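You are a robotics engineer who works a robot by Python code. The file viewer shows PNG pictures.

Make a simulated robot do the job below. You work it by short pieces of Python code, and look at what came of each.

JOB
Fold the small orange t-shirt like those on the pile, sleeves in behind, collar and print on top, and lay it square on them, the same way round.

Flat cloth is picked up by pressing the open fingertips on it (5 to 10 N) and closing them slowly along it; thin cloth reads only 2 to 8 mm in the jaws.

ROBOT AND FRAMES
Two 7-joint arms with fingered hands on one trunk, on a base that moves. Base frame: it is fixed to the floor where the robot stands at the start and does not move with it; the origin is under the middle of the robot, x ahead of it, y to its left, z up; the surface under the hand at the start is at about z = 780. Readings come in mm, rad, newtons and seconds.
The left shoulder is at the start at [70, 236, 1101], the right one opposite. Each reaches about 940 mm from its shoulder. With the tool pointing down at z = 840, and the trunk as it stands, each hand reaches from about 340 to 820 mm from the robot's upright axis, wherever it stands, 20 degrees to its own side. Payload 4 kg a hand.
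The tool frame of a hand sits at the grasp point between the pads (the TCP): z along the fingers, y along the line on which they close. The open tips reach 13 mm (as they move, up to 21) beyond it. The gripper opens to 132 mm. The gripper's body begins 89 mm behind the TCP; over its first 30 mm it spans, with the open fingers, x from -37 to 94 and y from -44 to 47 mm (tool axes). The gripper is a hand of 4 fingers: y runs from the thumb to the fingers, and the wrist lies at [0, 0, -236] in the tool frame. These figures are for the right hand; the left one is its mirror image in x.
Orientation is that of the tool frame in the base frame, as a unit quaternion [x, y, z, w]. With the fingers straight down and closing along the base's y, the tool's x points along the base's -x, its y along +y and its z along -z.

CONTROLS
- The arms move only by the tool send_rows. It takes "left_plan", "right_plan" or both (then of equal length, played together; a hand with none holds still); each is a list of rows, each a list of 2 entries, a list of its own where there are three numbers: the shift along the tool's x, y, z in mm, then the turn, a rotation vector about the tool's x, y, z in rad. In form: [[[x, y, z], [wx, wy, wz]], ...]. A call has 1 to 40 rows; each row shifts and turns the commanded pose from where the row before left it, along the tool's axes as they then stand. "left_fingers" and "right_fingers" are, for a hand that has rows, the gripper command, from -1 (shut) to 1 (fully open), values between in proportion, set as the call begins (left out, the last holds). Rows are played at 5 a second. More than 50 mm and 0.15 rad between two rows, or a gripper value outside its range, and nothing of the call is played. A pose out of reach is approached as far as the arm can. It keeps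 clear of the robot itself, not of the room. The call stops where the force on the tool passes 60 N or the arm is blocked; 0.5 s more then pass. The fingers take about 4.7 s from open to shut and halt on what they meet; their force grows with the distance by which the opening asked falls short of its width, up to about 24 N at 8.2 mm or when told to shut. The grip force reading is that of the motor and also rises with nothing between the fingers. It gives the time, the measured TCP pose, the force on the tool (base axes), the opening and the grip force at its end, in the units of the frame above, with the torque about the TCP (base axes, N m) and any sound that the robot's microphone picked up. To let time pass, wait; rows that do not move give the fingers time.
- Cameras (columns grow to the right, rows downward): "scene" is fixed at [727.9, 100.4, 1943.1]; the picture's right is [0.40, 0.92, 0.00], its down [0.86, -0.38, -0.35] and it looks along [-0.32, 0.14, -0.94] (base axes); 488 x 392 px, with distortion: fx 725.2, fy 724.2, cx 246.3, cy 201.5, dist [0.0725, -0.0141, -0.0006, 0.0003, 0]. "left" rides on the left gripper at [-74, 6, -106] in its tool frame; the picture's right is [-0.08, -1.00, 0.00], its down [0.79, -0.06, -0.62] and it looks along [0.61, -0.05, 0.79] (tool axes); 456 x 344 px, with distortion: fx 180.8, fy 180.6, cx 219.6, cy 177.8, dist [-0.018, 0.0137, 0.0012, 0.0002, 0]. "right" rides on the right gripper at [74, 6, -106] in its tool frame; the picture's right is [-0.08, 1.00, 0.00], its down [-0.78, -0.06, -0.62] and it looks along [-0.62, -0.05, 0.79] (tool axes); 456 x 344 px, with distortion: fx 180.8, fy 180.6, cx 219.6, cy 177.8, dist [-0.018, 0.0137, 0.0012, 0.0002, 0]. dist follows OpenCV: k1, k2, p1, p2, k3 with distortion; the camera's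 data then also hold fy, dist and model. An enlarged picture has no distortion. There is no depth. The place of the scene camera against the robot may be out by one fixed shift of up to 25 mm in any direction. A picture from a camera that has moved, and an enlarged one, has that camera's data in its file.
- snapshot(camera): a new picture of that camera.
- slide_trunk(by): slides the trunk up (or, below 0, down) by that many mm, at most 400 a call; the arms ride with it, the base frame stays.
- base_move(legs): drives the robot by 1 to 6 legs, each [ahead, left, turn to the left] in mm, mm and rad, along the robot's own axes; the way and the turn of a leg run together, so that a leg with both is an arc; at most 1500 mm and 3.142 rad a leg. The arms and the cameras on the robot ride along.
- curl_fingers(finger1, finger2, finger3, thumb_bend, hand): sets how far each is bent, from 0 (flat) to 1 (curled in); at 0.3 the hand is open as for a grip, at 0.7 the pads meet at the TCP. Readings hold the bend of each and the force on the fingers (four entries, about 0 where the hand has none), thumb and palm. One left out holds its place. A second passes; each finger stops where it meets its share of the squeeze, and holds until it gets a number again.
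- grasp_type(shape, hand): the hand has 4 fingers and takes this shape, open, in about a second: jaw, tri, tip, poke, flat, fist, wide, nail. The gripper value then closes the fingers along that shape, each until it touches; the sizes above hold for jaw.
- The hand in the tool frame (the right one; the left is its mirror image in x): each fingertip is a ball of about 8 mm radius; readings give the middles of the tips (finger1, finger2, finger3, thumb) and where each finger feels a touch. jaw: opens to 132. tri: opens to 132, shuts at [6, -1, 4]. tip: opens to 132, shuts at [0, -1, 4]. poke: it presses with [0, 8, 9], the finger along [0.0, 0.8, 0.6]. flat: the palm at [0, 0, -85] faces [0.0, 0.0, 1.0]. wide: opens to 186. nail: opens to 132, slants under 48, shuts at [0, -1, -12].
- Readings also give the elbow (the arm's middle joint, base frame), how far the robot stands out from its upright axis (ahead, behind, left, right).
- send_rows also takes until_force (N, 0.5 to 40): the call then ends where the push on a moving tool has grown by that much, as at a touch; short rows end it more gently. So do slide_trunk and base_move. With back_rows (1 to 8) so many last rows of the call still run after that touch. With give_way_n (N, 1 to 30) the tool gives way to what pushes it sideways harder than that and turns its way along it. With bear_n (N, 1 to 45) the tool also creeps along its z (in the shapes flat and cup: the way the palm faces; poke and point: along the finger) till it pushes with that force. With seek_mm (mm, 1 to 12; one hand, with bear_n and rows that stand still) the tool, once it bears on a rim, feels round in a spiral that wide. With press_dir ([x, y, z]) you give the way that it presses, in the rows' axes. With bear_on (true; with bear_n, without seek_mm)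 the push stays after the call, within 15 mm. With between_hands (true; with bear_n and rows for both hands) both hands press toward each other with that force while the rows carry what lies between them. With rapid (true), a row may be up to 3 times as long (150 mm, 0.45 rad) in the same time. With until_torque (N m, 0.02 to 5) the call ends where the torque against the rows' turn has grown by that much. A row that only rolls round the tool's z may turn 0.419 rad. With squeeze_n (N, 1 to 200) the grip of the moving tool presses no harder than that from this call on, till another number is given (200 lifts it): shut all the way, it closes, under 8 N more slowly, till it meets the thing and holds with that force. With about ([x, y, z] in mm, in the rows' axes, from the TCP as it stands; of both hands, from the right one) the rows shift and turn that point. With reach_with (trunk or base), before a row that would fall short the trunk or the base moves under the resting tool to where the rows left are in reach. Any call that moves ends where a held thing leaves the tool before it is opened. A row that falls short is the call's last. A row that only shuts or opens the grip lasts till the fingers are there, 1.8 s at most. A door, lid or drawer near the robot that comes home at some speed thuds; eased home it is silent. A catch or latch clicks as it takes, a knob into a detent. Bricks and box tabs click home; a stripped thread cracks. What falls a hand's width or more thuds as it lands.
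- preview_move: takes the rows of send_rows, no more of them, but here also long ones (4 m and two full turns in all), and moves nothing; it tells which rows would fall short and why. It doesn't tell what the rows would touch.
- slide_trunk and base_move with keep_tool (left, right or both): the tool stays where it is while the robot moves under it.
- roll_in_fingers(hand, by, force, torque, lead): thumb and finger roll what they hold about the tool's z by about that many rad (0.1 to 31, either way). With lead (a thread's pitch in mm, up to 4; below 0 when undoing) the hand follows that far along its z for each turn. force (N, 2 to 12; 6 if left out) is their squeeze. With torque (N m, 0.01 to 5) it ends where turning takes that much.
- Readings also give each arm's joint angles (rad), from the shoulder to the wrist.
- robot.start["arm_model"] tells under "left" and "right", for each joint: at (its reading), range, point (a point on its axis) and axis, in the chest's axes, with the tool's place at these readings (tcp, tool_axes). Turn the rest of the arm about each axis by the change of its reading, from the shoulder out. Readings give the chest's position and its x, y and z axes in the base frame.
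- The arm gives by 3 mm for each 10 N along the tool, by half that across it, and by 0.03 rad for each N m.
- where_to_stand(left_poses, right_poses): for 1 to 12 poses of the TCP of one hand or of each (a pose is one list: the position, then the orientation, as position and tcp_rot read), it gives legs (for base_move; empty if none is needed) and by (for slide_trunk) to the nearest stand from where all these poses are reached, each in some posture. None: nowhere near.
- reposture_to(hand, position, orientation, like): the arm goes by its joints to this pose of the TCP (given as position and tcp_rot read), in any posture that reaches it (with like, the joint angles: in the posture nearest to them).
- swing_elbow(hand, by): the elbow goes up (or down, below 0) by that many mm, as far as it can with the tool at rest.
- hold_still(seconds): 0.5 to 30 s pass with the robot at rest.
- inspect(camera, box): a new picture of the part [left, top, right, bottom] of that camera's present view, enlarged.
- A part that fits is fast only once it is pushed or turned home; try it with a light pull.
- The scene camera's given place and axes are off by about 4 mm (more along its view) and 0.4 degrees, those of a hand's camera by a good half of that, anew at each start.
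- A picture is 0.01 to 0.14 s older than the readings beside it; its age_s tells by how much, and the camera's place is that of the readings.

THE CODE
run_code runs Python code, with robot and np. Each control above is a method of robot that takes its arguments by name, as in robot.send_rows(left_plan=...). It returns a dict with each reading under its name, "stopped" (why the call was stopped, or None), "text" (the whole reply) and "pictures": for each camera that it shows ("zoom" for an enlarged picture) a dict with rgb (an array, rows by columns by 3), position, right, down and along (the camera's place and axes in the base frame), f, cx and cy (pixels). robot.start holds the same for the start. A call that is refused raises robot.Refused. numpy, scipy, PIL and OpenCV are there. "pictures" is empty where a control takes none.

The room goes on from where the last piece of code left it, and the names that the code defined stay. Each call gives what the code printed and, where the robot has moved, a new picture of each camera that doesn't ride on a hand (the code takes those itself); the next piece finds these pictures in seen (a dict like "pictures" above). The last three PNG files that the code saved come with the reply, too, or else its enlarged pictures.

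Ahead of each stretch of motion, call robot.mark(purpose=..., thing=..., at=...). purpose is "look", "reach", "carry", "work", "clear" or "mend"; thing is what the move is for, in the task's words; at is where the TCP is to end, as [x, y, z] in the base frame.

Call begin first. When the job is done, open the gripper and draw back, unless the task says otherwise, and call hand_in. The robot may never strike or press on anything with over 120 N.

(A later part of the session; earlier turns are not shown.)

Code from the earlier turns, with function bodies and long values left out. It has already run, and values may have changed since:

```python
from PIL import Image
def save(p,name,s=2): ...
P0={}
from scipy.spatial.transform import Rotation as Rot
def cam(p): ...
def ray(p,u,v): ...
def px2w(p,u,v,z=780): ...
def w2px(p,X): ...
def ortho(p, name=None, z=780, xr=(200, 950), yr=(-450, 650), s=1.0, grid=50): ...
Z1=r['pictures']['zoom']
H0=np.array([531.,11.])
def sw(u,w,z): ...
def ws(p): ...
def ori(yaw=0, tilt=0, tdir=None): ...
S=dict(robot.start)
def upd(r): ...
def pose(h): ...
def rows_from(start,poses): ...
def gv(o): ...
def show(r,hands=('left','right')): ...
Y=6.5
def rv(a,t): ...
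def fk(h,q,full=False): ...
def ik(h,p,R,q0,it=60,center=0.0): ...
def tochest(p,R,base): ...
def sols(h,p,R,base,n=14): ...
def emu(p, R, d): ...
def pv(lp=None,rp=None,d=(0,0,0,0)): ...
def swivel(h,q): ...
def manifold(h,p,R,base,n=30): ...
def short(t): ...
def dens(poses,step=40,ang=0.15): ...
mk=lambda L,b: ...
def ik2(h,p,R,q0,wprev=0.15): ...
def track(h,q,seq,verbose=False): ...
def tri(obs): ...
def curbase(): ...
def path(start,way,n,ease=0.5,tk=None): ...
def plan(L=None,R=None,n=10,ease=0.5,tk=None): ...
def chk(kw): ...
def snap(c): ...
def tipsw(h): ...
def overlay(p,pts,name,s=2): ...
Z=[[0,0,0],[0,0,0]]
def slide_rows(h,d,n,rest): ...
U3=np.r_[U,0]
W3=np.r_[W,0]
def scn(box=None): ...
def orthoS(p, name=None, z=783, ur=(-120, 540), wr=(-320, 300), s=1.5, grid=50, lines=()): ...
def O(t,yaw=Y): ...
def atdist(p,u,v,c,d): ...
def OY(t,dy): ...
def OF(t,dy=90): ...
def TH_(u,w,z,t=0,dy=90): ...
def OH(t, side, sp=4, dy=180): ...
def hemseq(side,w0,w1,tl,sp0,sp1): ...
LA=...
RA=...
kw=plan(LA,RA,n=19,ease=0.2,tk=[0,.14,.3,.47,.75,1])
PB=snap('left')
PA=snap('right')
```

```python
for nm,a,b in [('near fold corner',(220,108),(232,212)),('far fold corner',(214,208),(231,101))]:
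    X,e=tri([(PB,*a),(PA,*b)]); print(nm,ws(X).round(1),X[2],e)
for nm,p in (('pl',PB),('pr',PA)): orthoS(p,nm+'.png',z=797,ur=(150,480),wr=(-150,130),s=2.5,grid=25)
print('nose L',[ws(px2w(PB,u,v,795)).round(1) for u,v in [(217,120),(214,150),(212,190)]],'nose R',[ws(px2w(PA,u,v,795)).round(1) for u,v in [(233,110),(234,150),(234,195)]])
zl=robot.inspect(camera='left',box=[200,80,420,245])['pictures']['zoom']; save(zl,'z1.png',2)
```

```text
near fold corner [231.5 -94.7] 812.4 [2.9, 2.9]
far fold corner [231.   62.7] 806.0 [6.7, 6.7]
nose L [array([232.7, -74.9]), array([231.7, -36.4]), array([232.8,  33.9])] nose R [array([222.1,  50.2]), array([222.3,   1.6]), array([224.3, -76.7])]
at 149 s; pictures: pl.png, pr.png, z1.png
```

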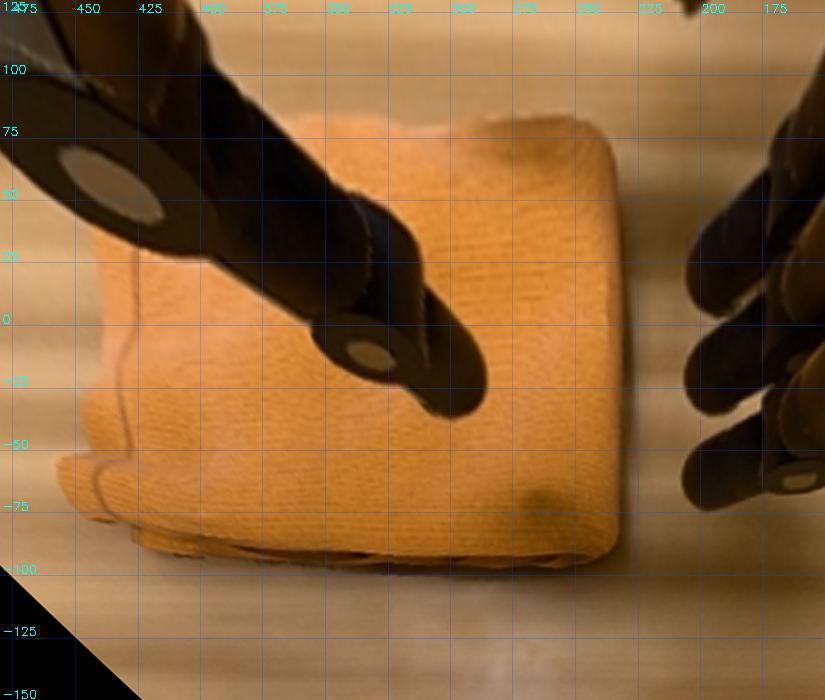

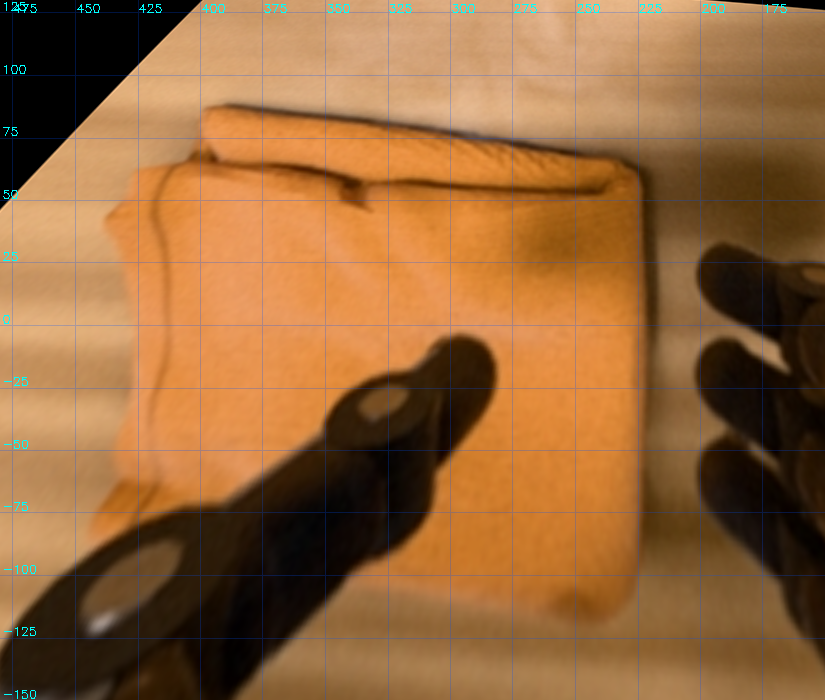

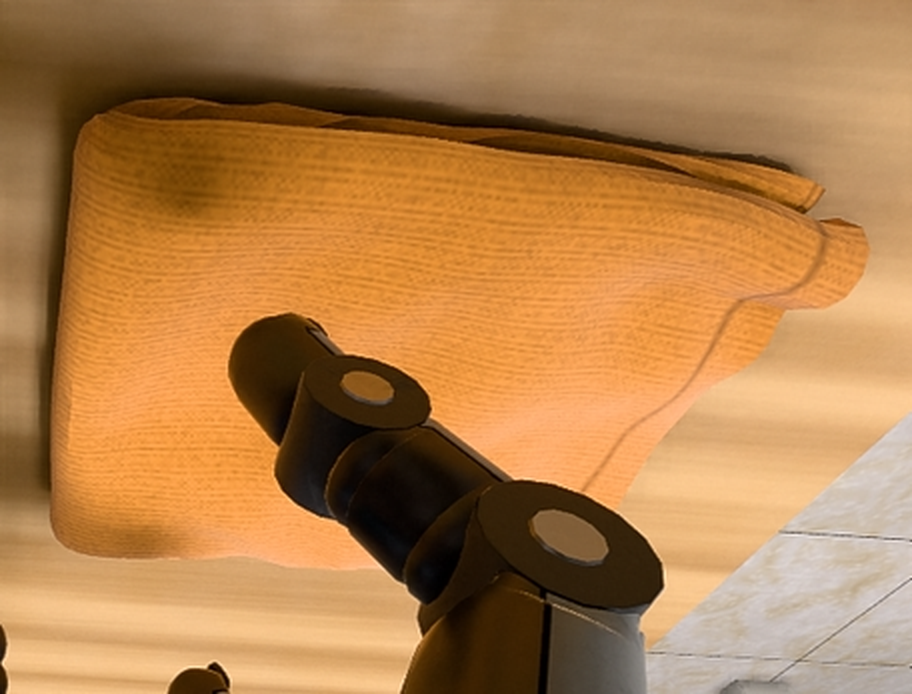

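```python
zr=robot.inspect(camera='right',box=[346,200,456,344])['pictures']['zoom']; save(zr,'z2.png',2)
im=Image.fromarray(P0['left']['rgb'].astype(np.uint8)).crop((330,130,456,260)).resize((126*6,130*6),Image.LANCZOS); im.save('z1.png')
for nm,p,u,v in [('R corner',PA,374,250),('R edge',PA,410,300),('L0 corner',P0['left'],419,203)]:
    o,w=ray(p,u,v); print(nm,o.round(),w.round(3),[ (o+w*(y-o[1])/w[1]).round() for y in (-400,-550,-700)])
```

```text
R corner [624. 254. 982.] [-0.672 -0.648 -0.36 ] [array([ -54., -400.,  619.]), array([-210., -550.,  535.]), array([-365., -700.,  452.])]
R edge [624. 254. 982.] [-0.704 -0.682 -0.2  ] [array([ -50., -400.,  790.]), array([-205., -550.,  746.]), array([-360., -700.,  702.])]
L0 corner [ 417.  449. 1149.] [-0.419 -0.778 -0.469] [array([ -40., -400.,  637.]), array([-121., -550.,  546.]), array([-202., -700.,  455.])]
at 149 s; pictures: z2.png, z1.png
```

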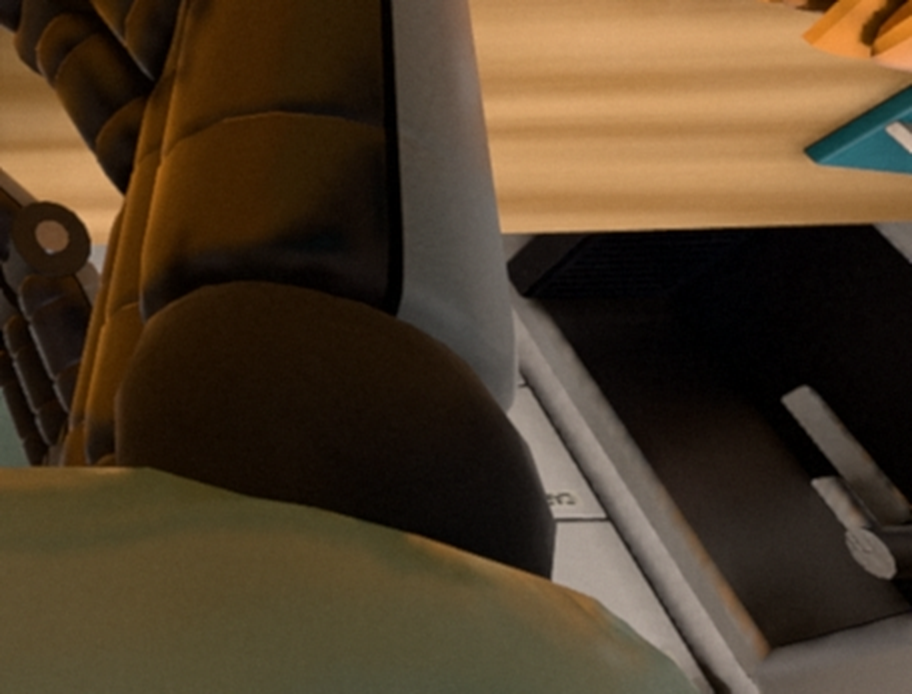

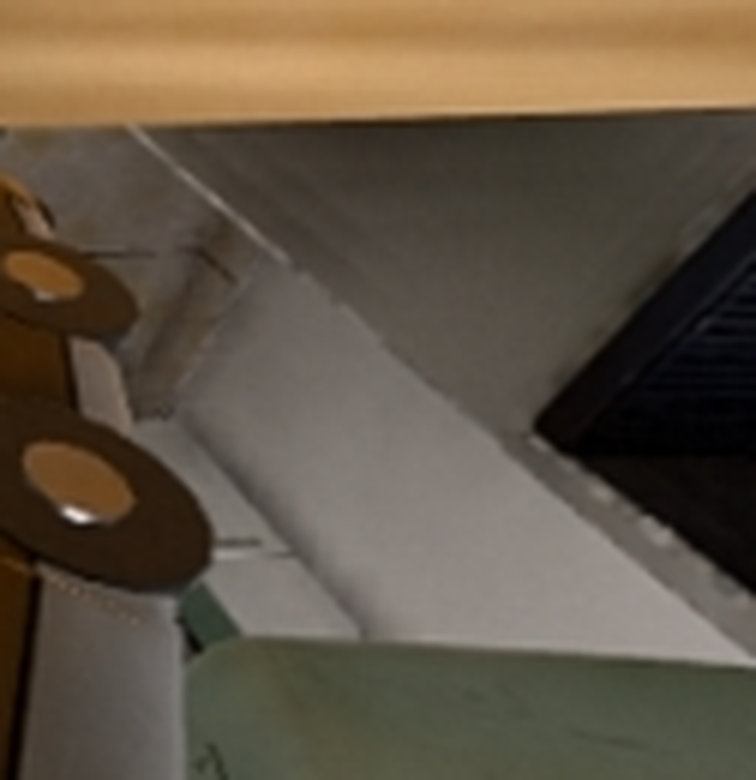

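```python
print('cooler corner',tri([(zr,254,131),(P0['left'],419.2,201.7)]), tri([(zr,263,147),(P0['left'],424,205.5)]))
def GP(t,side,sp,dy):
    # hand with yaw dy; t: wrist leans toward the thumb side; sp: wrists spread
    R=OH(t,side,sp); return Rot.from_euler('z',dy-180,degrees=True)*R
def laypath(side,u):
    return [(sw(u,-110,1075),GP(0,side,4,90)),(sw(u,-85,1015),GP(3,side,4,90)),(sw(u,10,935),GP(10,side,4,90)),(sw(u,92,864),GP(18,side,4,90)),(sw(u,135,862),GP(0,side,4,90)),(sw(u,100,960),GP(0,side,4,90))]
b0=S['robot x, y, heading']; print(b0)
for bx,by,bt in [(110,30,-0.1),(110,60,-0.2),(80,60,-0.3),(130,40,-0.2),(60,100,-0.35)]:
    d=(bx-b0[0],by-b0[1],bt-b0[2],0)
    print((bx,by,bt),short(pv(laypath(-1,-71),laypath(1,-178),d)))
```

```text
cooler corner (array([  -7.7, -344. ,  662. ]), [4.8, 4.8]) (array([  -3. , -336.2,  687.7]), [3.3, 3.3])
[44.6, 163.6, 0.406]
(110, 30, -0.1) every row is in reach
(110, 60, -0.2) every row is in reach
(80, 60, -0.3) right : row 4, 5 (row 4: joint 3 at its end ; short by 25.0 mm and 0.035 rad; ; )
(130, 40, -0.2) every row is in reach
(60, 100, -0.35) right : row 4, 5 (row 4: joint 3 at its end ; short by 50.0 mm and 0.07 rad; ; )
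at 149 s; pictures: scene
```

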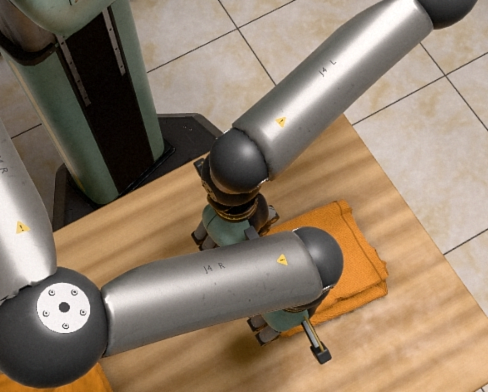

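```python
robot.mark(purpose='reach',thing='folded edge of the t-shirt',at=list(map(float,sw(239,-71,800))))
kw=plan([(sw(239,-71,822),OH(-5,-1,3.5))],[(sw(234,35,822),OH(-5,1,3.5))],n=5,ease=0.5)
if chk(kw):
    r=upd(robot.send_rows(**kw))
    kw=plan([(sw(239,-71,798),OH(-5,-1,3.5))],[(sw(234,35,798),OH(-5,1,3.5))],n=6,ease=0)
    r=upd(robot.send_rows(**kw,until_force=3)); show(r)
    r=upd(robot.send_rows(left_plan=[Z]*4,right_plan=[Z]*4,bear_n=8)); show(r)
    for h in ('left','right'): print([(ws(x).round(),x[2].round(1)) for x in tipsw(h)])
PB=snap('left'); PA=snap('right'); save(PB,'pb.png'); save(PA,'pa.png')
```

```text
left_plan max step 14.4 0.021
right_plan max step 14.6 0.021
every row is in reach
t 152.8 stopped stopped in row 6 (right hand): the force on the tool changed by as much as was asked; the commanded pose now lies on the row's line, as far along as the tool got
left pos [433.3, 240.3, 800.3] uw [238.9 -71.1] F [0.5, -0.2, 2.5] w 46.4 g 0.1 ff [0.0, 0.1, 0.0, 0.0, 0.0, 0.0]
   tips [[-23.2, 30.5, 5.5], [0.6, 30.7, 4.5], [23.1, 31.0, 5.8], [-0.8, -33.0, 2.8]] q [1.257, -0.18, -2.047, 1.403, -1.185, -0.325, 1.328] elb [344.1, 451.1, 1241.0]
right pos [539.1, 247.9, 802.1] uw [234.5  34.9] F [0.0, -0.2, 2.9] w 45.4 g 0.0 ff [0.1, 0.0, 0.0, 0.0, 0.1, 0.1]
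   tips [[22.8, 30.9, 4.4], [0.1, 30.2, 4.9], [-22.9, 31.6, 5.4], [0.3, -31.9, 3.5]] q [1.367, 0.435, -2.082, 1.532, -0.885, -0.089, -1.765] elb [543.9, -10.1, 1278.0]
t 154.1 stopped None
left pos [433.3, 240.2, 799.6] uw [238.8 -71.1] F [-0.2, -0.6, 7.7] w 45.8 g 0.0 ff [2.9, 0.0, 0.0, 0.1, 0.0, 0.0]
   tips [[-23.3, 29.7, 4.9], [0.6, 30.7, 4.5], [23.1, 31.0, 5.8], [-0.6, -32.7, 4.4]] q [1.253, -0.176, -2.046, 1.396, -1.178, -0.316, 1.314] elb [343.0, 452.9, 1241.0]
right pos [539.2, 248.4, 800.1] uw [234.9  35. ] F [-0.4, -0.7, 6.5] w 45.8 g 0.0 ff [0.0, 0.0, 0.0, 0.0, 0.1, 0.0]
   tips [[22.8, 30.9, 4.4], [0.1, 30.2, 4.9], [-22.9, 31.6, 5.4], [-0.4, -31.4, 3.4]] q [1.361, 0.433, -2.084, 1.524, -0.876, -0.087, -1.77] elb [542.8, -10.2, 1277.0]
[(array([210., -94.]), np.float64(790.9)), (array([209., -70.]), np.float64(792.6)), (array([208., -48.]), np.float64(792.5)), (array([272., -71.]), np.float64(798.0))]
[(array([205.,  58.]), np.float64(791.3)), (array([205.,  35.]), np.float64(792.2)), (array([204.,  12.]), np.float64(793.0)), (array([267.,  34.]), np.float64(799.9))]
at 154 s; pictures: scene, pb.png, pa.png
```

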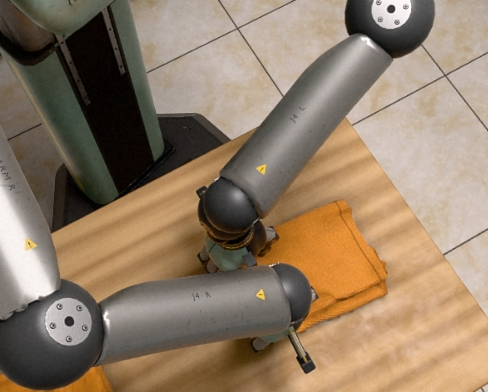

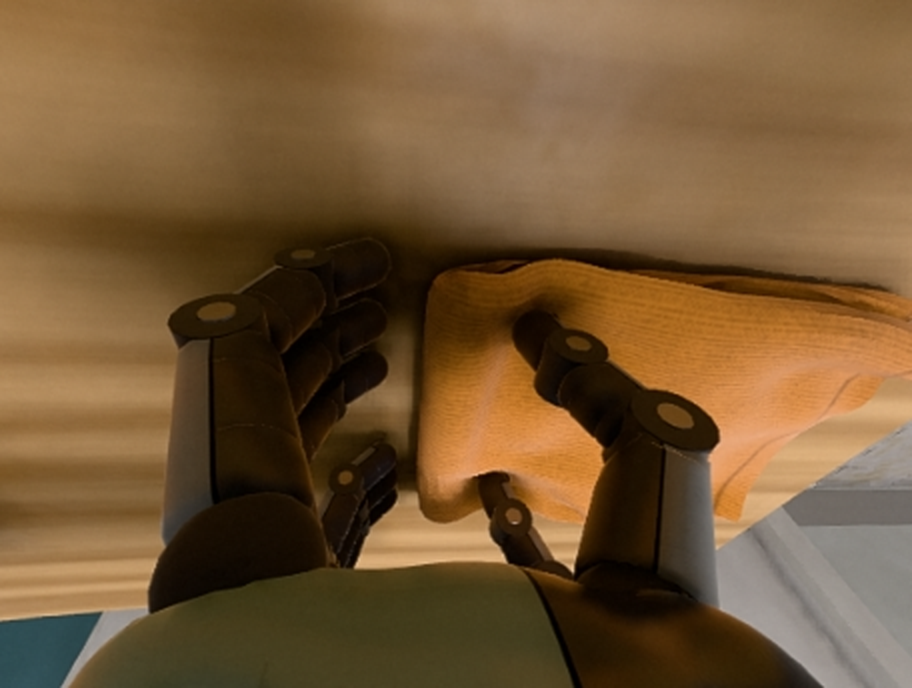

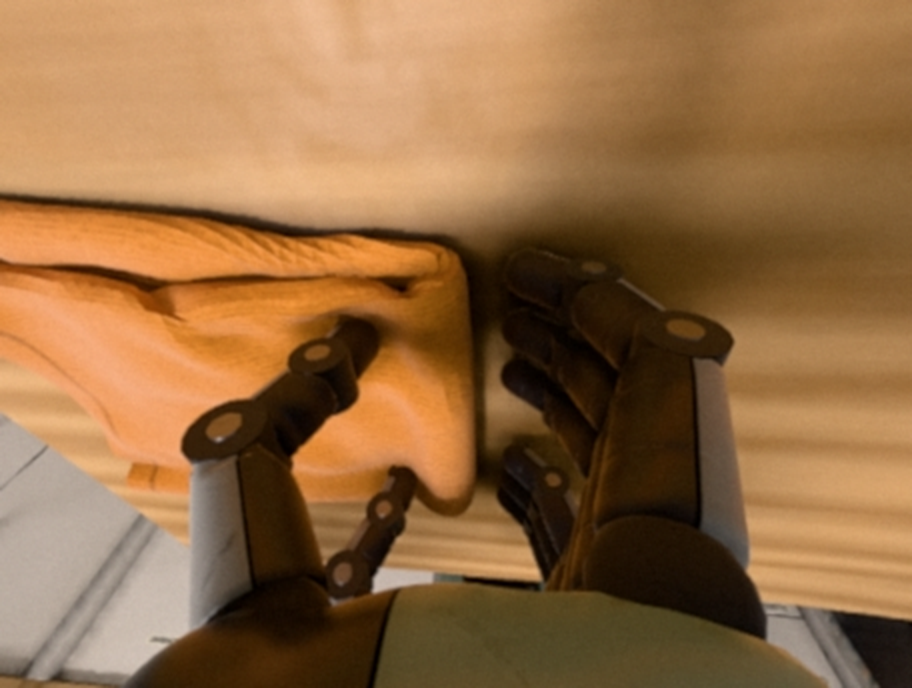

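```python
r=upd(robot.send_rows(left_plan=slide_rows('left',17*U3,8,4),right_plan=slide_rows('right',17*U3,8,4),left_fingers=-1,right_fingers=-1,bear_n=7)); show(r)
PB=snap('left'); PA=snap('right'); save(PB,'pb.png'); save(PA,'pa.png')
zl=robot.inspect(camera='left',box=[150,100,330,280])['pictures']['zoom']; save(zl,'z1.png',2)
```

```text
t 157.0 stopped None
left pos [431.7, 257.0, 799.4] uw [255.7 -70.8] F [1.4, -0.8, 5.5] w 6.4 g 24.0 ff [0.0, 0.1, 0.0, 0.1, 0.1, 0.1]
   tips [[-23.9, -3.2, 3.0], [-0.8, 3.2, 6.3], [23.3, -0.6, 3.4], [-0.5, -19.2, 1.2]] q [1.264, -0.131, -2.049, 1.438, -1.169, -0.328, 1.307] elb [342.1, 468.1, 1241.9]
right pos [536.8, 265.7, 801.7] uw [252.4  34.6] F [-1.0, -0.7, 5.4] w 5.8 g 24.2 ff [0.0, 0.0, 0.0, 0.0, 0.0, 0.1]
   tips [[23.0, 2.2, 3.9], [0.3, 7.1, 4.7], [-22.8, -1.0, 4.7], [-0.5, -16.7, 2.3]] q [1.36, 0.389, -2.07, 1.494, -0.894, -0.079, -1.751] elb [542.0, 6.1, 1275.2]
at 157 s; pictures: scene, pb.png, pa.png, z1.png
```

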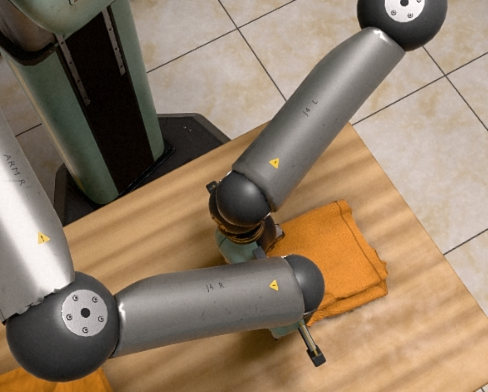

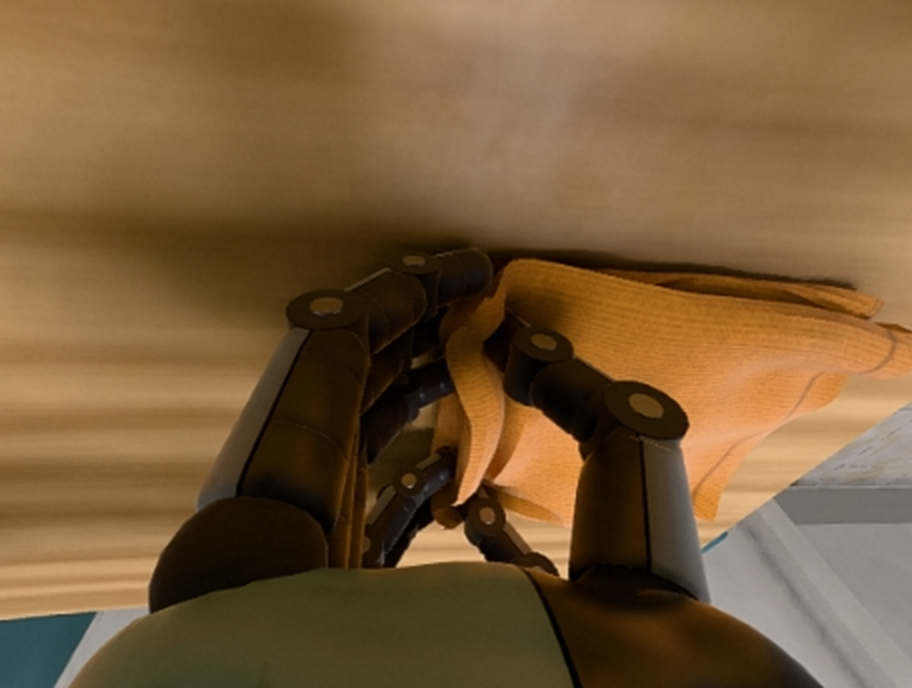

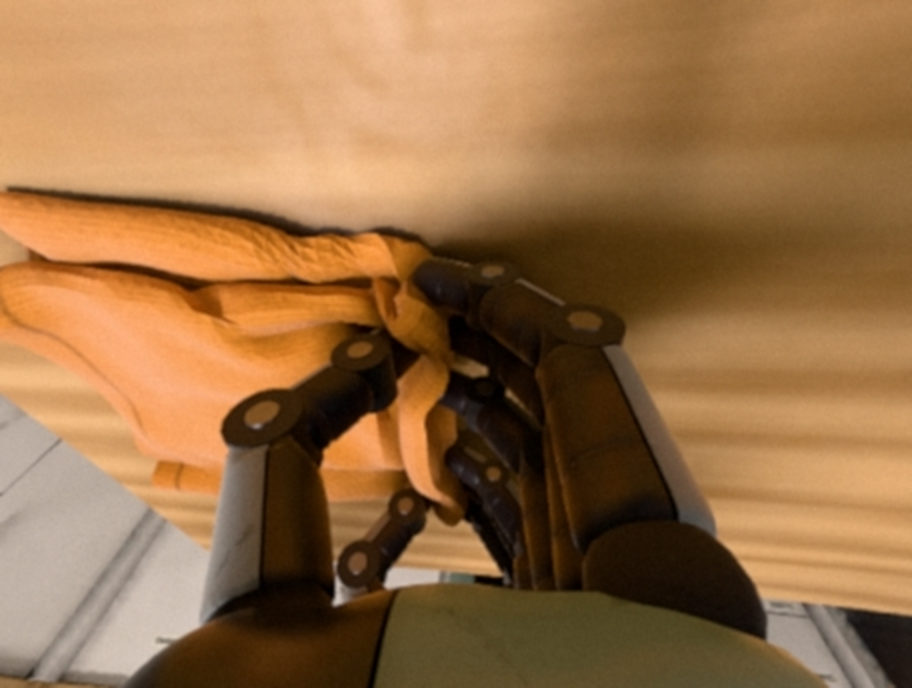

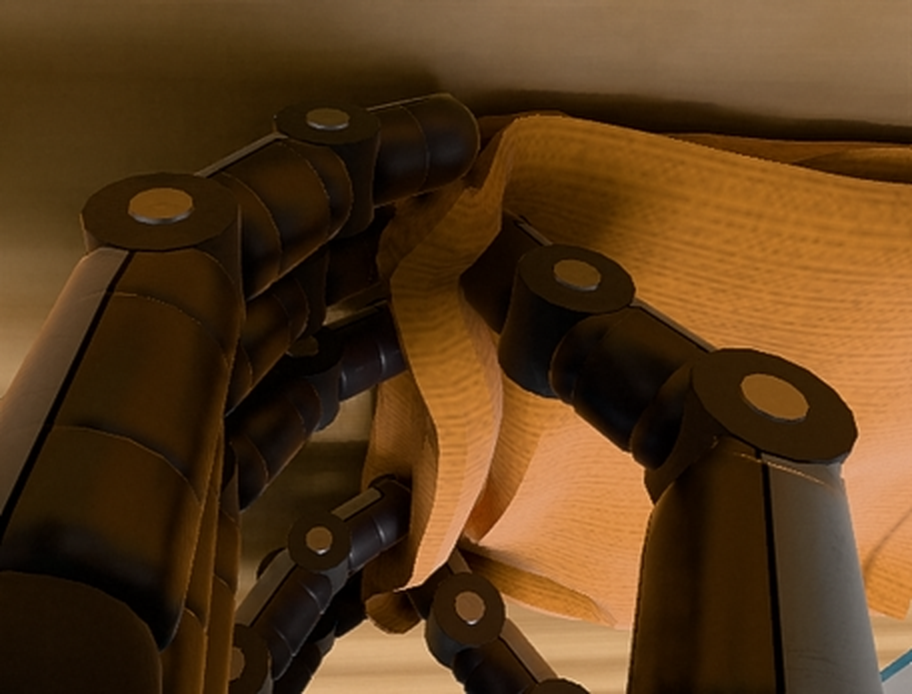

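```python
robot.mark(purpose='carry',thing='folded t-shirt onto the pile',at=list(map(float,sw(-71,92,864))))
LA=[(sw(260,-70,835),OH(-4,-1,3.5)),(sw(280,-70,930),OH(-2,-1,3.5)),(sw(290,-69,1075),OH(0,-1,3.5))]
RA=[(sw(258,34,837),OH(-4,1,3.5)),(sw(278,34,932),OH(-2,1,3.5)),(sw(288,35,1077),OH(0,1,3.5))]
kw=plan(LA,RA,n=18,ease=0.8,tk=[0,.16,.5,1])
if chk(kw):
    r=upd(robot.send_rows(**kw)); show(r)
PB=snap('left'); PA=snap('right'); save(PB,'pb.png'); save(PA,'pa.png')
```

```text
left_plan max step 22.6 0.008
right_plan max step 22.6 0.009
every row is in reach
t 161.6 stopped None
left pos [429.2, 293.5, 1072.4] uw [292.2 -69.2] F [1.4, -0.2, -0.1] w 4.5 g 23.9 ff [0.1, 0.0, 0.1, 0.1, 0.0, 0.0]
   tips [[-23.2, -7.9, 1.1], [-0.3, 4.8, 6.7], [23.9, -0.8, 3.2], [-0.5, -16.2, 1.7]] q [1.929, 0.108, -1.834, 2.011, -1.223, 0.162, 1.6] elb [318.1, 546.0, 1473.1]
right pos [533.4, 302.3, 1075.1] uw [289.2  35.4] F [-0.9, 0.1, -0.4] w 2.9 g 24.0 ff [0.1, 0.1, 0.1, 0.0, 0.0, 0.0]
   tips [[22.8, -2.1, 3.4], [-0.6, 7.1, 6.7], [-23.7, -3.6, 3.0], [0.6, -13.6, 1.8]] q [1.955, 0.318, -1.995, 1.765, -1.201, 0.354, -1.422] elb [529.7, 27.9, 1474.0]
at 162 s; pictures: scene, pb.png, pa.png
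```

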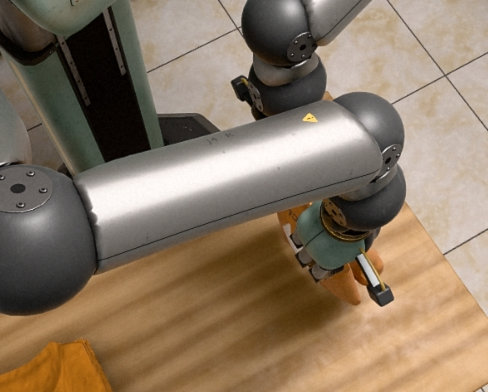

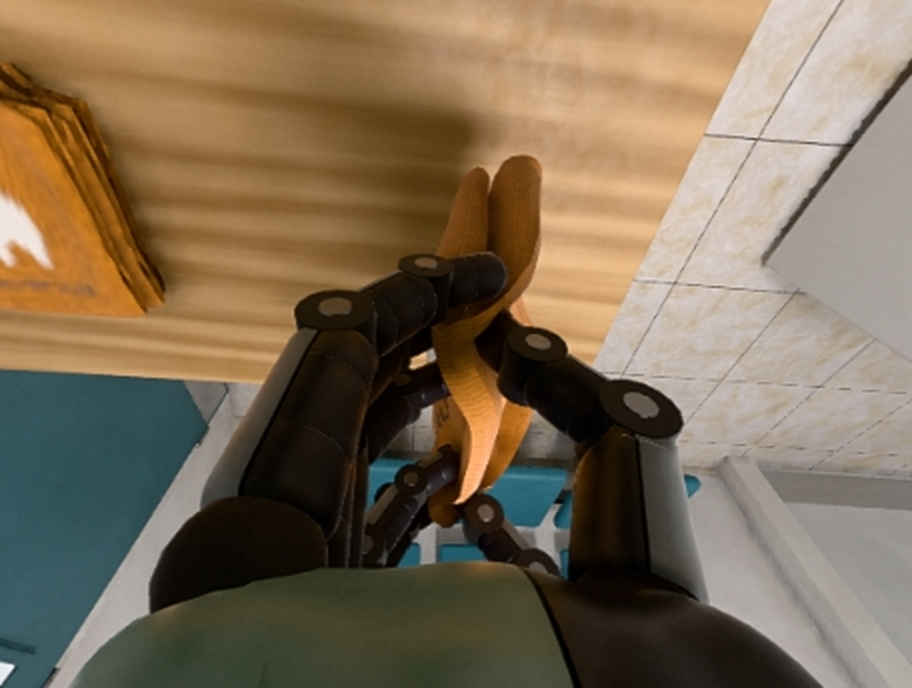

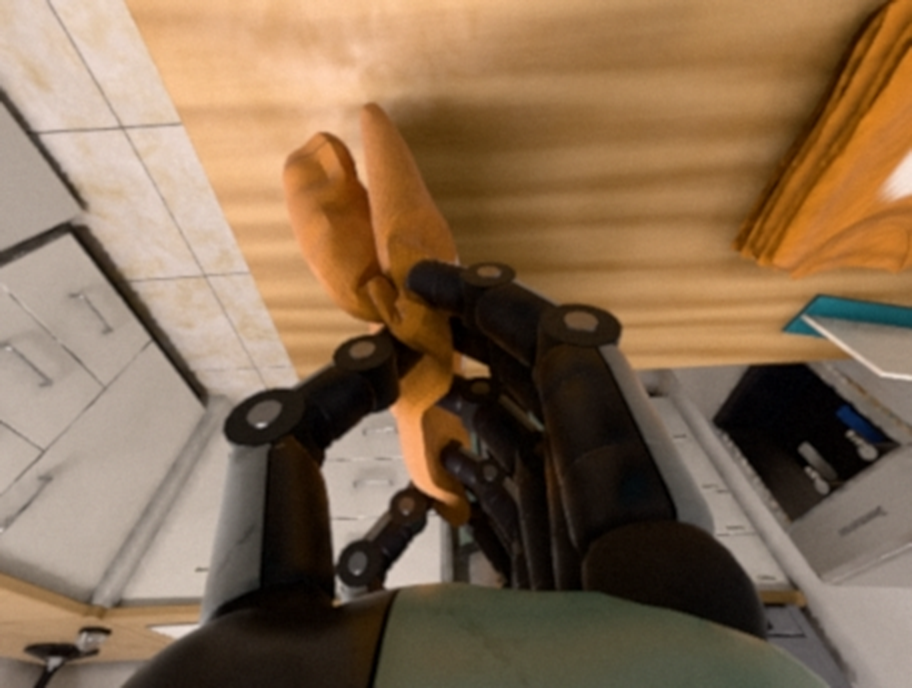

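```python
r=upd(robot.base_move(legs=[[57,-92,-0.606]])); show(r); print(r['robot x, y, heading'],r['stands out'])
PB=snap('left'); PA=snap('right'); save(PB,'pb.png'); save(PA,'pa.png')
```

```text
t 165.1 stopped None
left pos [495.4, -38.6, 1072.1] uw [-45.3 -41. ] F [1.4, -1.1, 0.2] w 3.5 g 24.0 ff [0.2, 0.1, 0.0, 0.0, 0.0, 0.1]
   tips [[-23.4, -10.0, -0.2], [-0.3, 5.8, 6.9], [23.4, -1.8, 2.7], [-0.4, -15.4, 1.6]] q [1.929, 0.108, -1.834, 2.012, -1.223, 0.162, 1.602] elb [554.1, 232.2, 1472.9]
right pos [585.2, -92.6, 1074.4] uw [-109.1   42.1] F [-1.5, 0.6, -0.7] w 2.2 g 24.1 ff [0.1, 0.1, 0.0, 0.1, 0.0, 0.1]
   tips [[23.1, -3.4, 3.1], [-0.6, 7.1, 6.7], [-23.2, -4.8, 2.8], [0.1, -13.3, 1.4]] q [1.953, 0.316, -1.995, 1.763, -1.203, 0.356, -1.424] elb [422.0, -311.9, 1472.9]
[108.5, 78.7, -0.22] [600.0, 290.0, 320.0, 390.0]
at 167 s; pictures: scene, pb.png, pa.png
```

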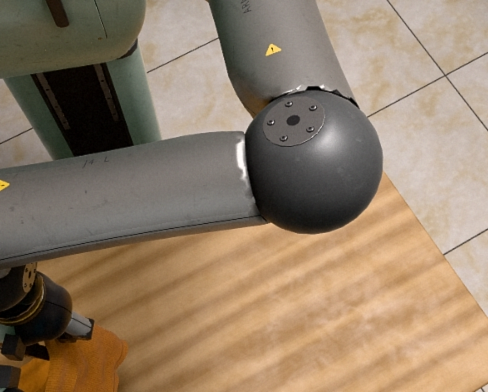

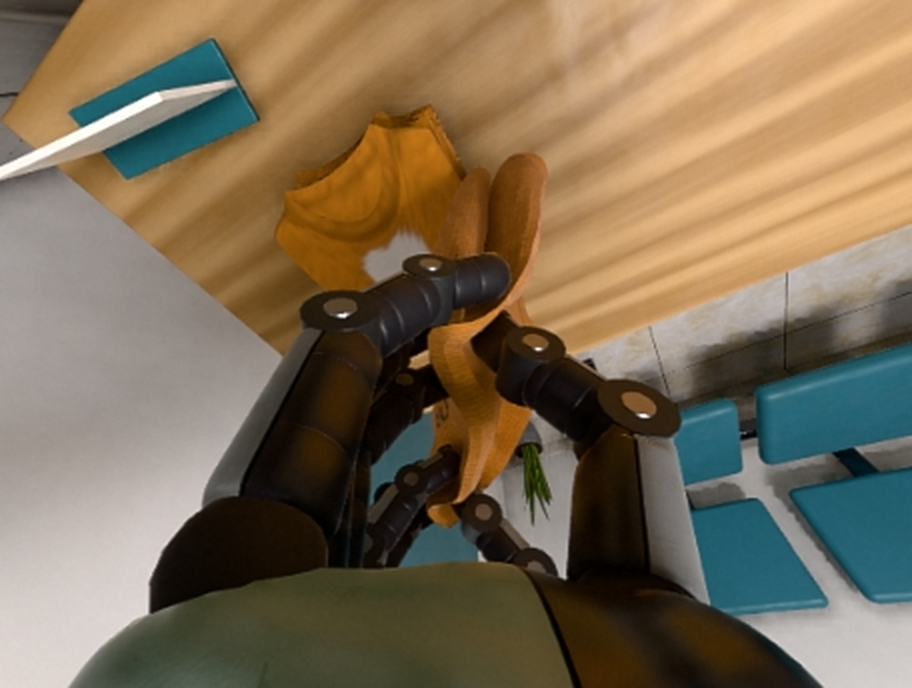

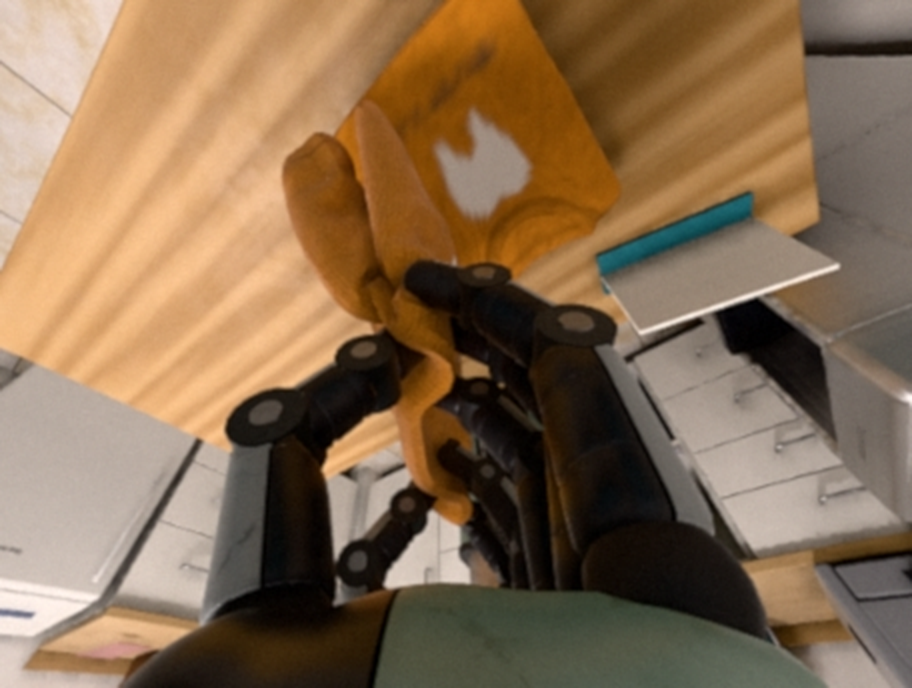

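```python
PB3,PA3=PB,PA
orthoS(PB,'pl.png',z=822,ur=(-300,20),wr=(-180,170),s=2.5,grid=25); orthoS(PA,'pr.png',z=830,ur=(-300,20),wr=(-180,170),s=2.5,grid=25); orthoS(Z1,'pz.png',z=830,ur=(-300,20),wr=(-180,170),s=2.5,grid=25)
for nm,o in [('r shoulder',[(PB,138.5,118),(PA,310,95),(Z1,25,98)]),('r collar',[(PB,144,96),(Z1,54,44)]),('l collar',[(PB,186,61),(Z1,200,1)]),('card top',[(PB,79,46.5),(PA,320,166)])]:
    X,e=tri(o); print(nm,X,ws(X).round(1),e)
```

```text
r shoulder [ 480.8 -209.1  842.8] [-213.   -74.8] [7.5, 5.4, 5.0]
r collar [ 456.2 -153.3  871.8] [-154.8  -92.9] [0.1, 0.1]
l collar [445.  -69.6 865.8] [-70.3 -94.6] [1.5, 1.5]
card top [ 371.7 -176.1  902.8] [-167.9 -179.5] [4.6, 4.6]
at 167 s; pictures: pl.png, pr.png, pz.png
```

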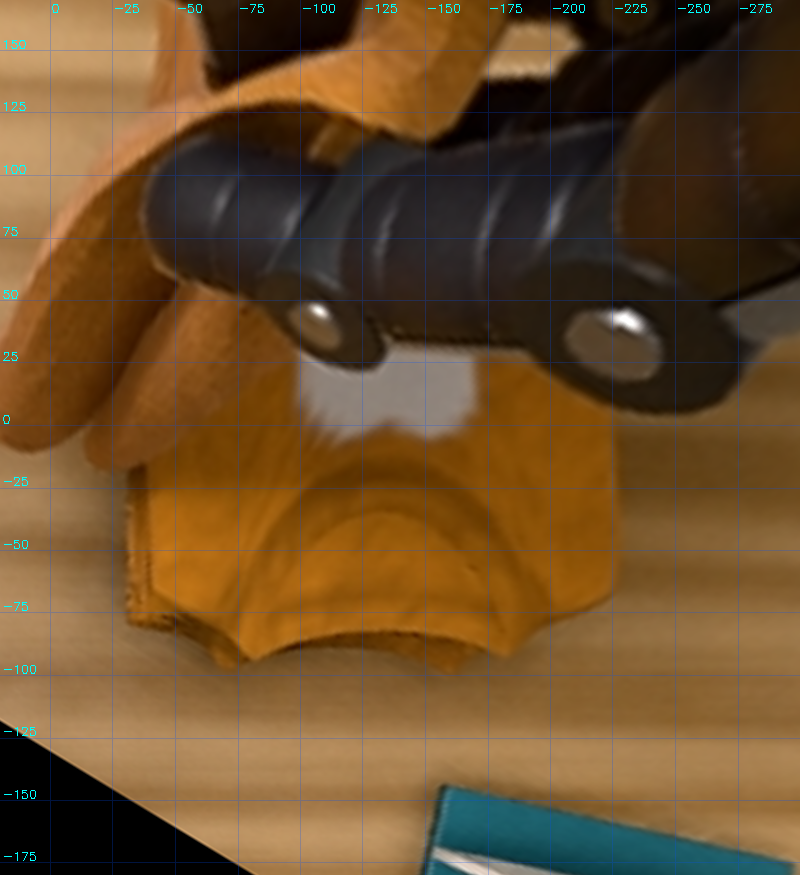

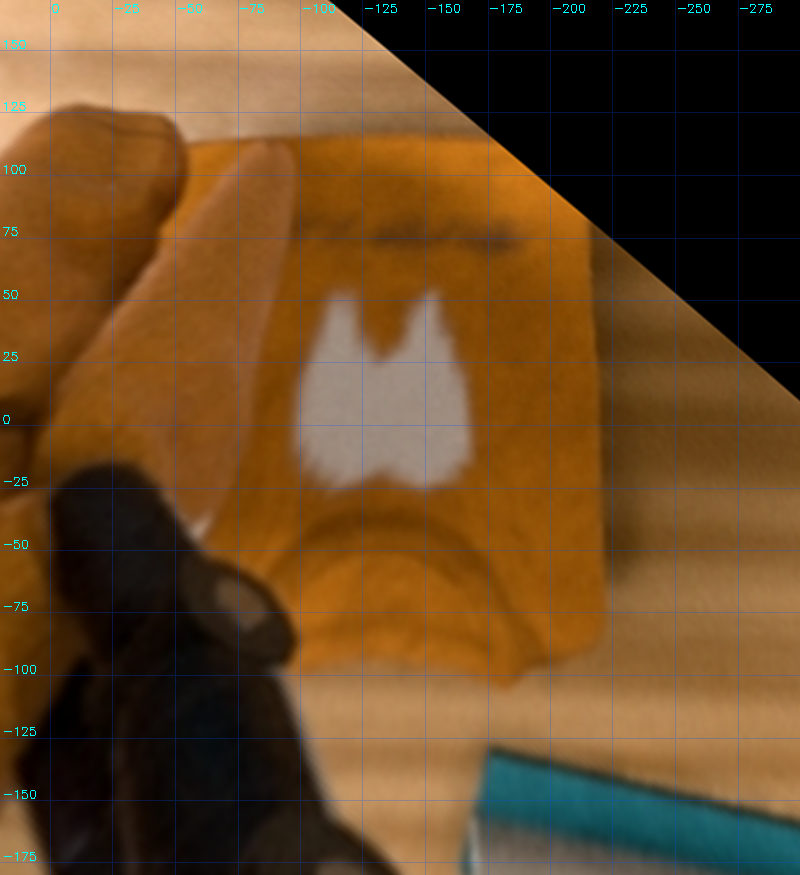

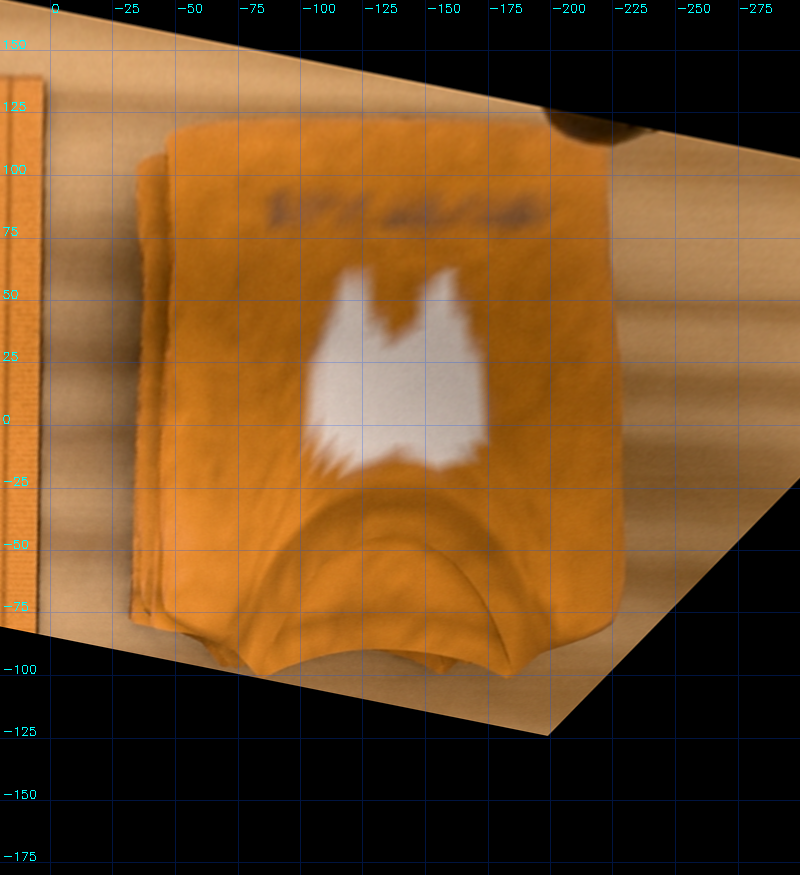

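```python
pl,Rl=pose('left'); pr,Rr=pose('right')
mid=(pl+pr)/2; dv=pr-pl; az=np.degrees(np.arctan2(dv[1],dv[0])); print(ws(mid),az,np.linalg.norm(dv))
def yawof(R): y=R.apply([0,1,0]); return np.degrees(np.arctan2(-y[0],y[1]))-Y
print(yawof(Rl),yawof(Rr))
def pair(u,w,z,dy=90,t=0,sep=103.5,sp=3.5):
    a=np.radians(Y+dy-180); e=np.array([np.cos(a),np.sin(a),0]); m=sw(u,w,z)
    return (m-e*sep/2+[0,0,-1],GP(t,-1,sp,dy)),(m+e*sep/2+[0,0,1],GP(t,1,sp,dy))
u0,w0=ws(mid); y0=(yawof(Rl)+yawof(Rr))/2
ps=[pair(u0+(-123-u0)*k,w0+(-105-w0)*k,1073+4*k,y0+(90-y0)*k) for k in np.linspace(0,1,7)[1:]]
kw=plan([a for a,b in ps],[b for a,b in ps],n=14,ease=0.9,tk=np.linspace(0,1,7))
if chk(kw):
    r=upd(robot.send_rows(**kw)); show(r); print(r['stands out'])
PB=snap('left'); PA=snap('right'); save(PB,'pb.png'); save(PA,'pa.png'); ZS=scn([0,272,150,392]); save(ZS,'z3.png')
```

```text
[-77.16039403   0.56885208] -31.02002078192226 104.81092500307405
144.0693977715057 144.1825200229627
left_plan max step 6.9 0.097
right_plan max step 16.9 0.097
every row is in reach
t 170.0 stopped None
left pos [434.3, -71.9, 1076.0] uw [ -71.4 -105.5] F [0.0, -1.7, -0.2] w 2.9 g 24.3 ff [0.0, 0.0, 0.0, 0.0, 0.0, 0.0]
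   tips [[-23.4, -10.0, -0.2], [-0.3, 5.8, 6.9], [23.4, -1.8, 2.7], [0.4, -14.6, 1.0]] q [1.983, -0.007, -1.826, 2.042, -1.112, 0.209, 0.826] elb [537.0, 194.0, 1491.1]
right pos [445.9, -174.4, 1078.1] uw [-174.6 -105.5] F [-0.1, 0.9, -0.2] w 1.6 g 23.3 ff [0.1, 0.0, 0.0, 0.0, 0.1, 0.0]
   tips [[22.9, -4.1, 1.9], [-0.6, 7.1, 6.7], [-22.9, -8.5, 2.4], [0.5, -12.2, 1.9]] q [2.035, 0.784, -1.995, 2.361, -1.222, 0.18, -0.361] elb [317.0, -436.1, 1467.1]
[480.0, 290.0, 300.0, 540.0]
at 171 s; pictures: scene, pb.png, pa.png, z3.png
```

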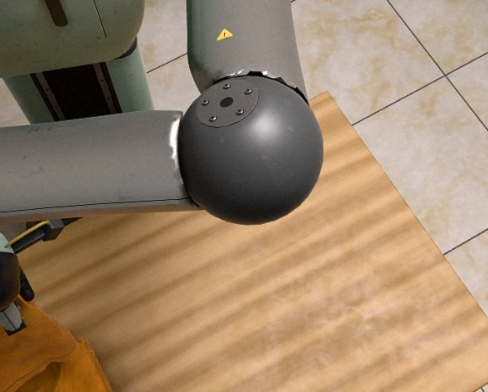

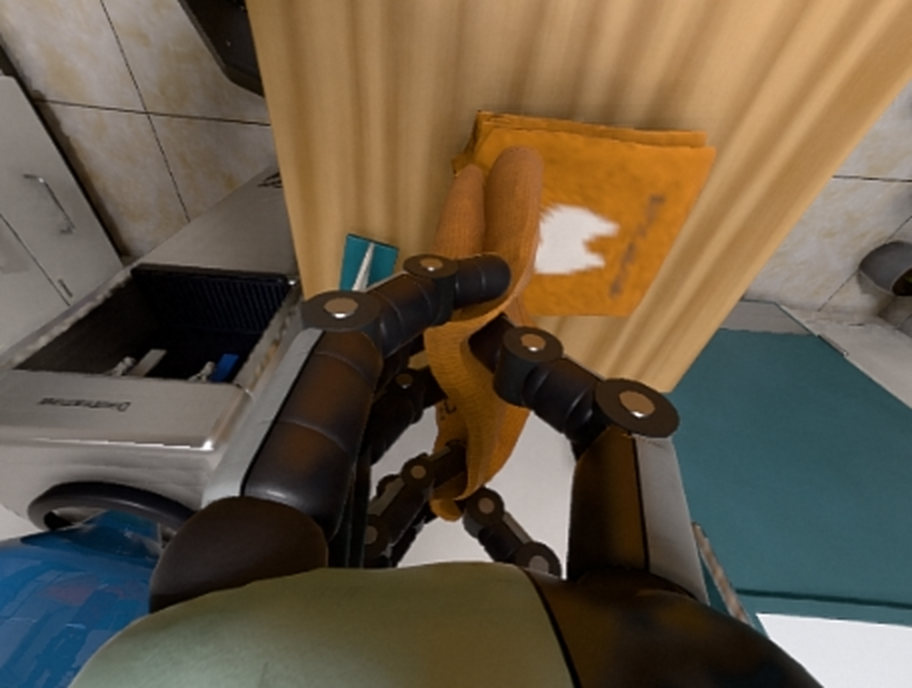

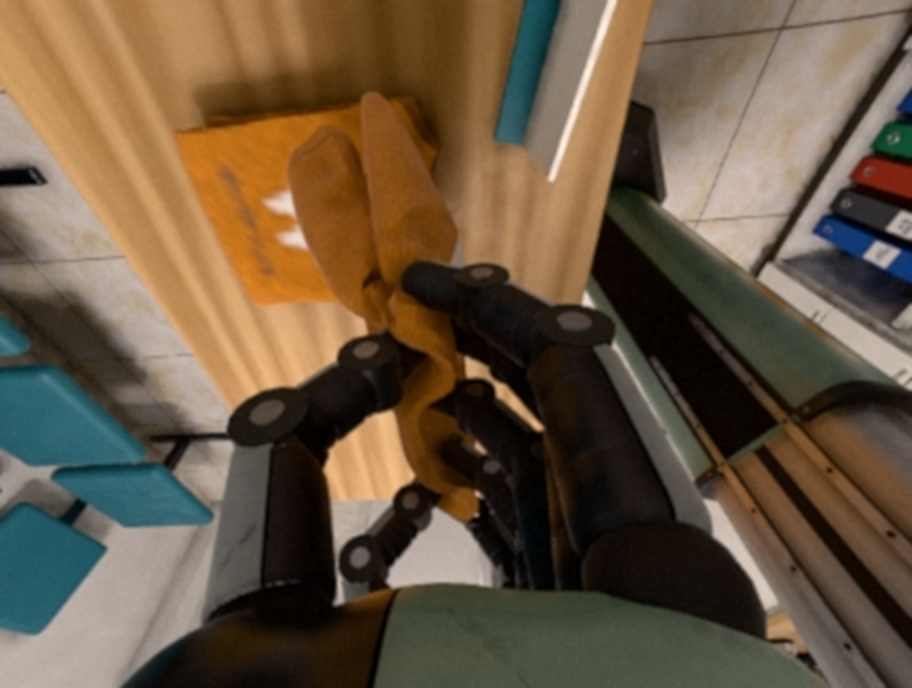

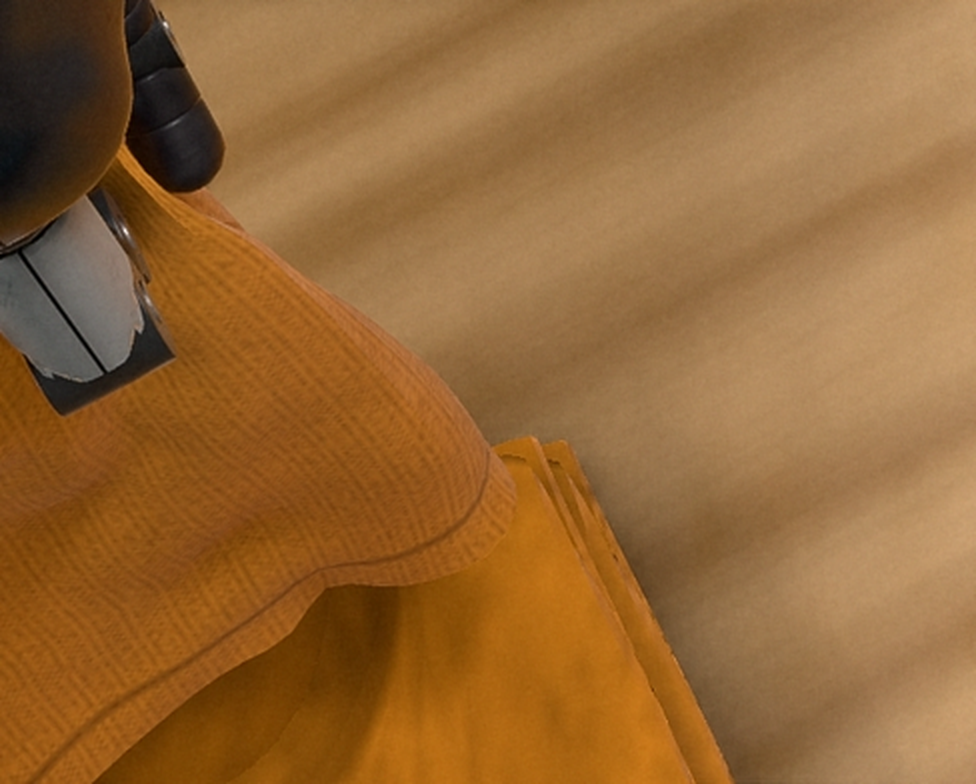

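```python
def onplane(p,u,v,uu=None,ww=None):
    o,w=ray(p,u,v); n,c=(U3,uu) if uu is not None else (W3,ww)
    X=o+w*((c-(o-np.r_[H0,0])@n)/(w@n)); return X
for nm,(u,v) in [('recess top r',(116,191)),('recess bot r',(148,141)),('recess bot l',(67,133)),('recess top l',(5,186)),('body top r',(110,224)),('body bot r',(140,84))]:
    X=onplane(PB,u,v,uu=-292); print(nm,X.round(),ws(X).round())
for nm,(u,v) in [('ring l',(15,255)),('ring front',(45,241)),('bottle r',(82,268)),('bottle',(40,275)),('bottle2',(80,320))]:
    print(nm,[(ws(onplane(PB,u,v,uu=x)).round(),onplane(PB,u,v,uu=x)[2].round()) for x in (-340,-450)])
print('elbow',ws(S['right_elbow']))
zl=robot.inspect(camera='left',box=[0,120,200,344])['pictures']['zoom']; save(zl,'z1.png',2)
zr=robot.inspect(camera='right',box=[330,120,456,344])['pictures']['zoom']; save(zr,'z2.png',2)
X,e=tri([(PB,262,75),(ZS,257,255)]); print('hem corner',ws(X).round(),X[2],e)
X,e=tri([(PB,270,80),(ZS,235,283)]); print('hem corner',ws(X).round(),X[2],e)
```

```text
recess top r [ 250. -315.  903.] [-292. -316.]
recess bot r [ 254. -314.  686.] [-292. -312.]
recess bot l [   5. -343.  674.] [-292. -562.]
recess top l [  27. -340.  907.] [-292. -541.]
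body top r [ 275. -312.  986.] [-292. -291.]
body bot r [  36. -339.  102.] [-292. -532.]
ring l [(array([-340., -452.]), np.float64(1027.0)), (array([-450., -560.]), np.float64(980.0))]
ring front [(array([-340., -422.]), np.float64(1000.0)), (array([-450., -521.]), np.float64(943.0))]
bottle r [(array([-340., -327.]), np.float64(1046.0)), (array([-450., -395.]), np.float64(1005.0))]
bottle [(array([-340., -387.]), np.float64(1059.0)), (array([-450., -475.]), np.float64(1022.0))]
bottle2 [(array([-340., -289.]), np.float64(1118.0)), (array([-450., -345.]), np.float64(1099.0))]
elbow [-420.00048893 -263.23753399]
hem corner [-47. -51.] 901.8 [3.7, 3.7]
hem corner [-55. -42.] 911.6 [8.2, 8.2]
at 171 s; pictures: z1.png, z2.png
```

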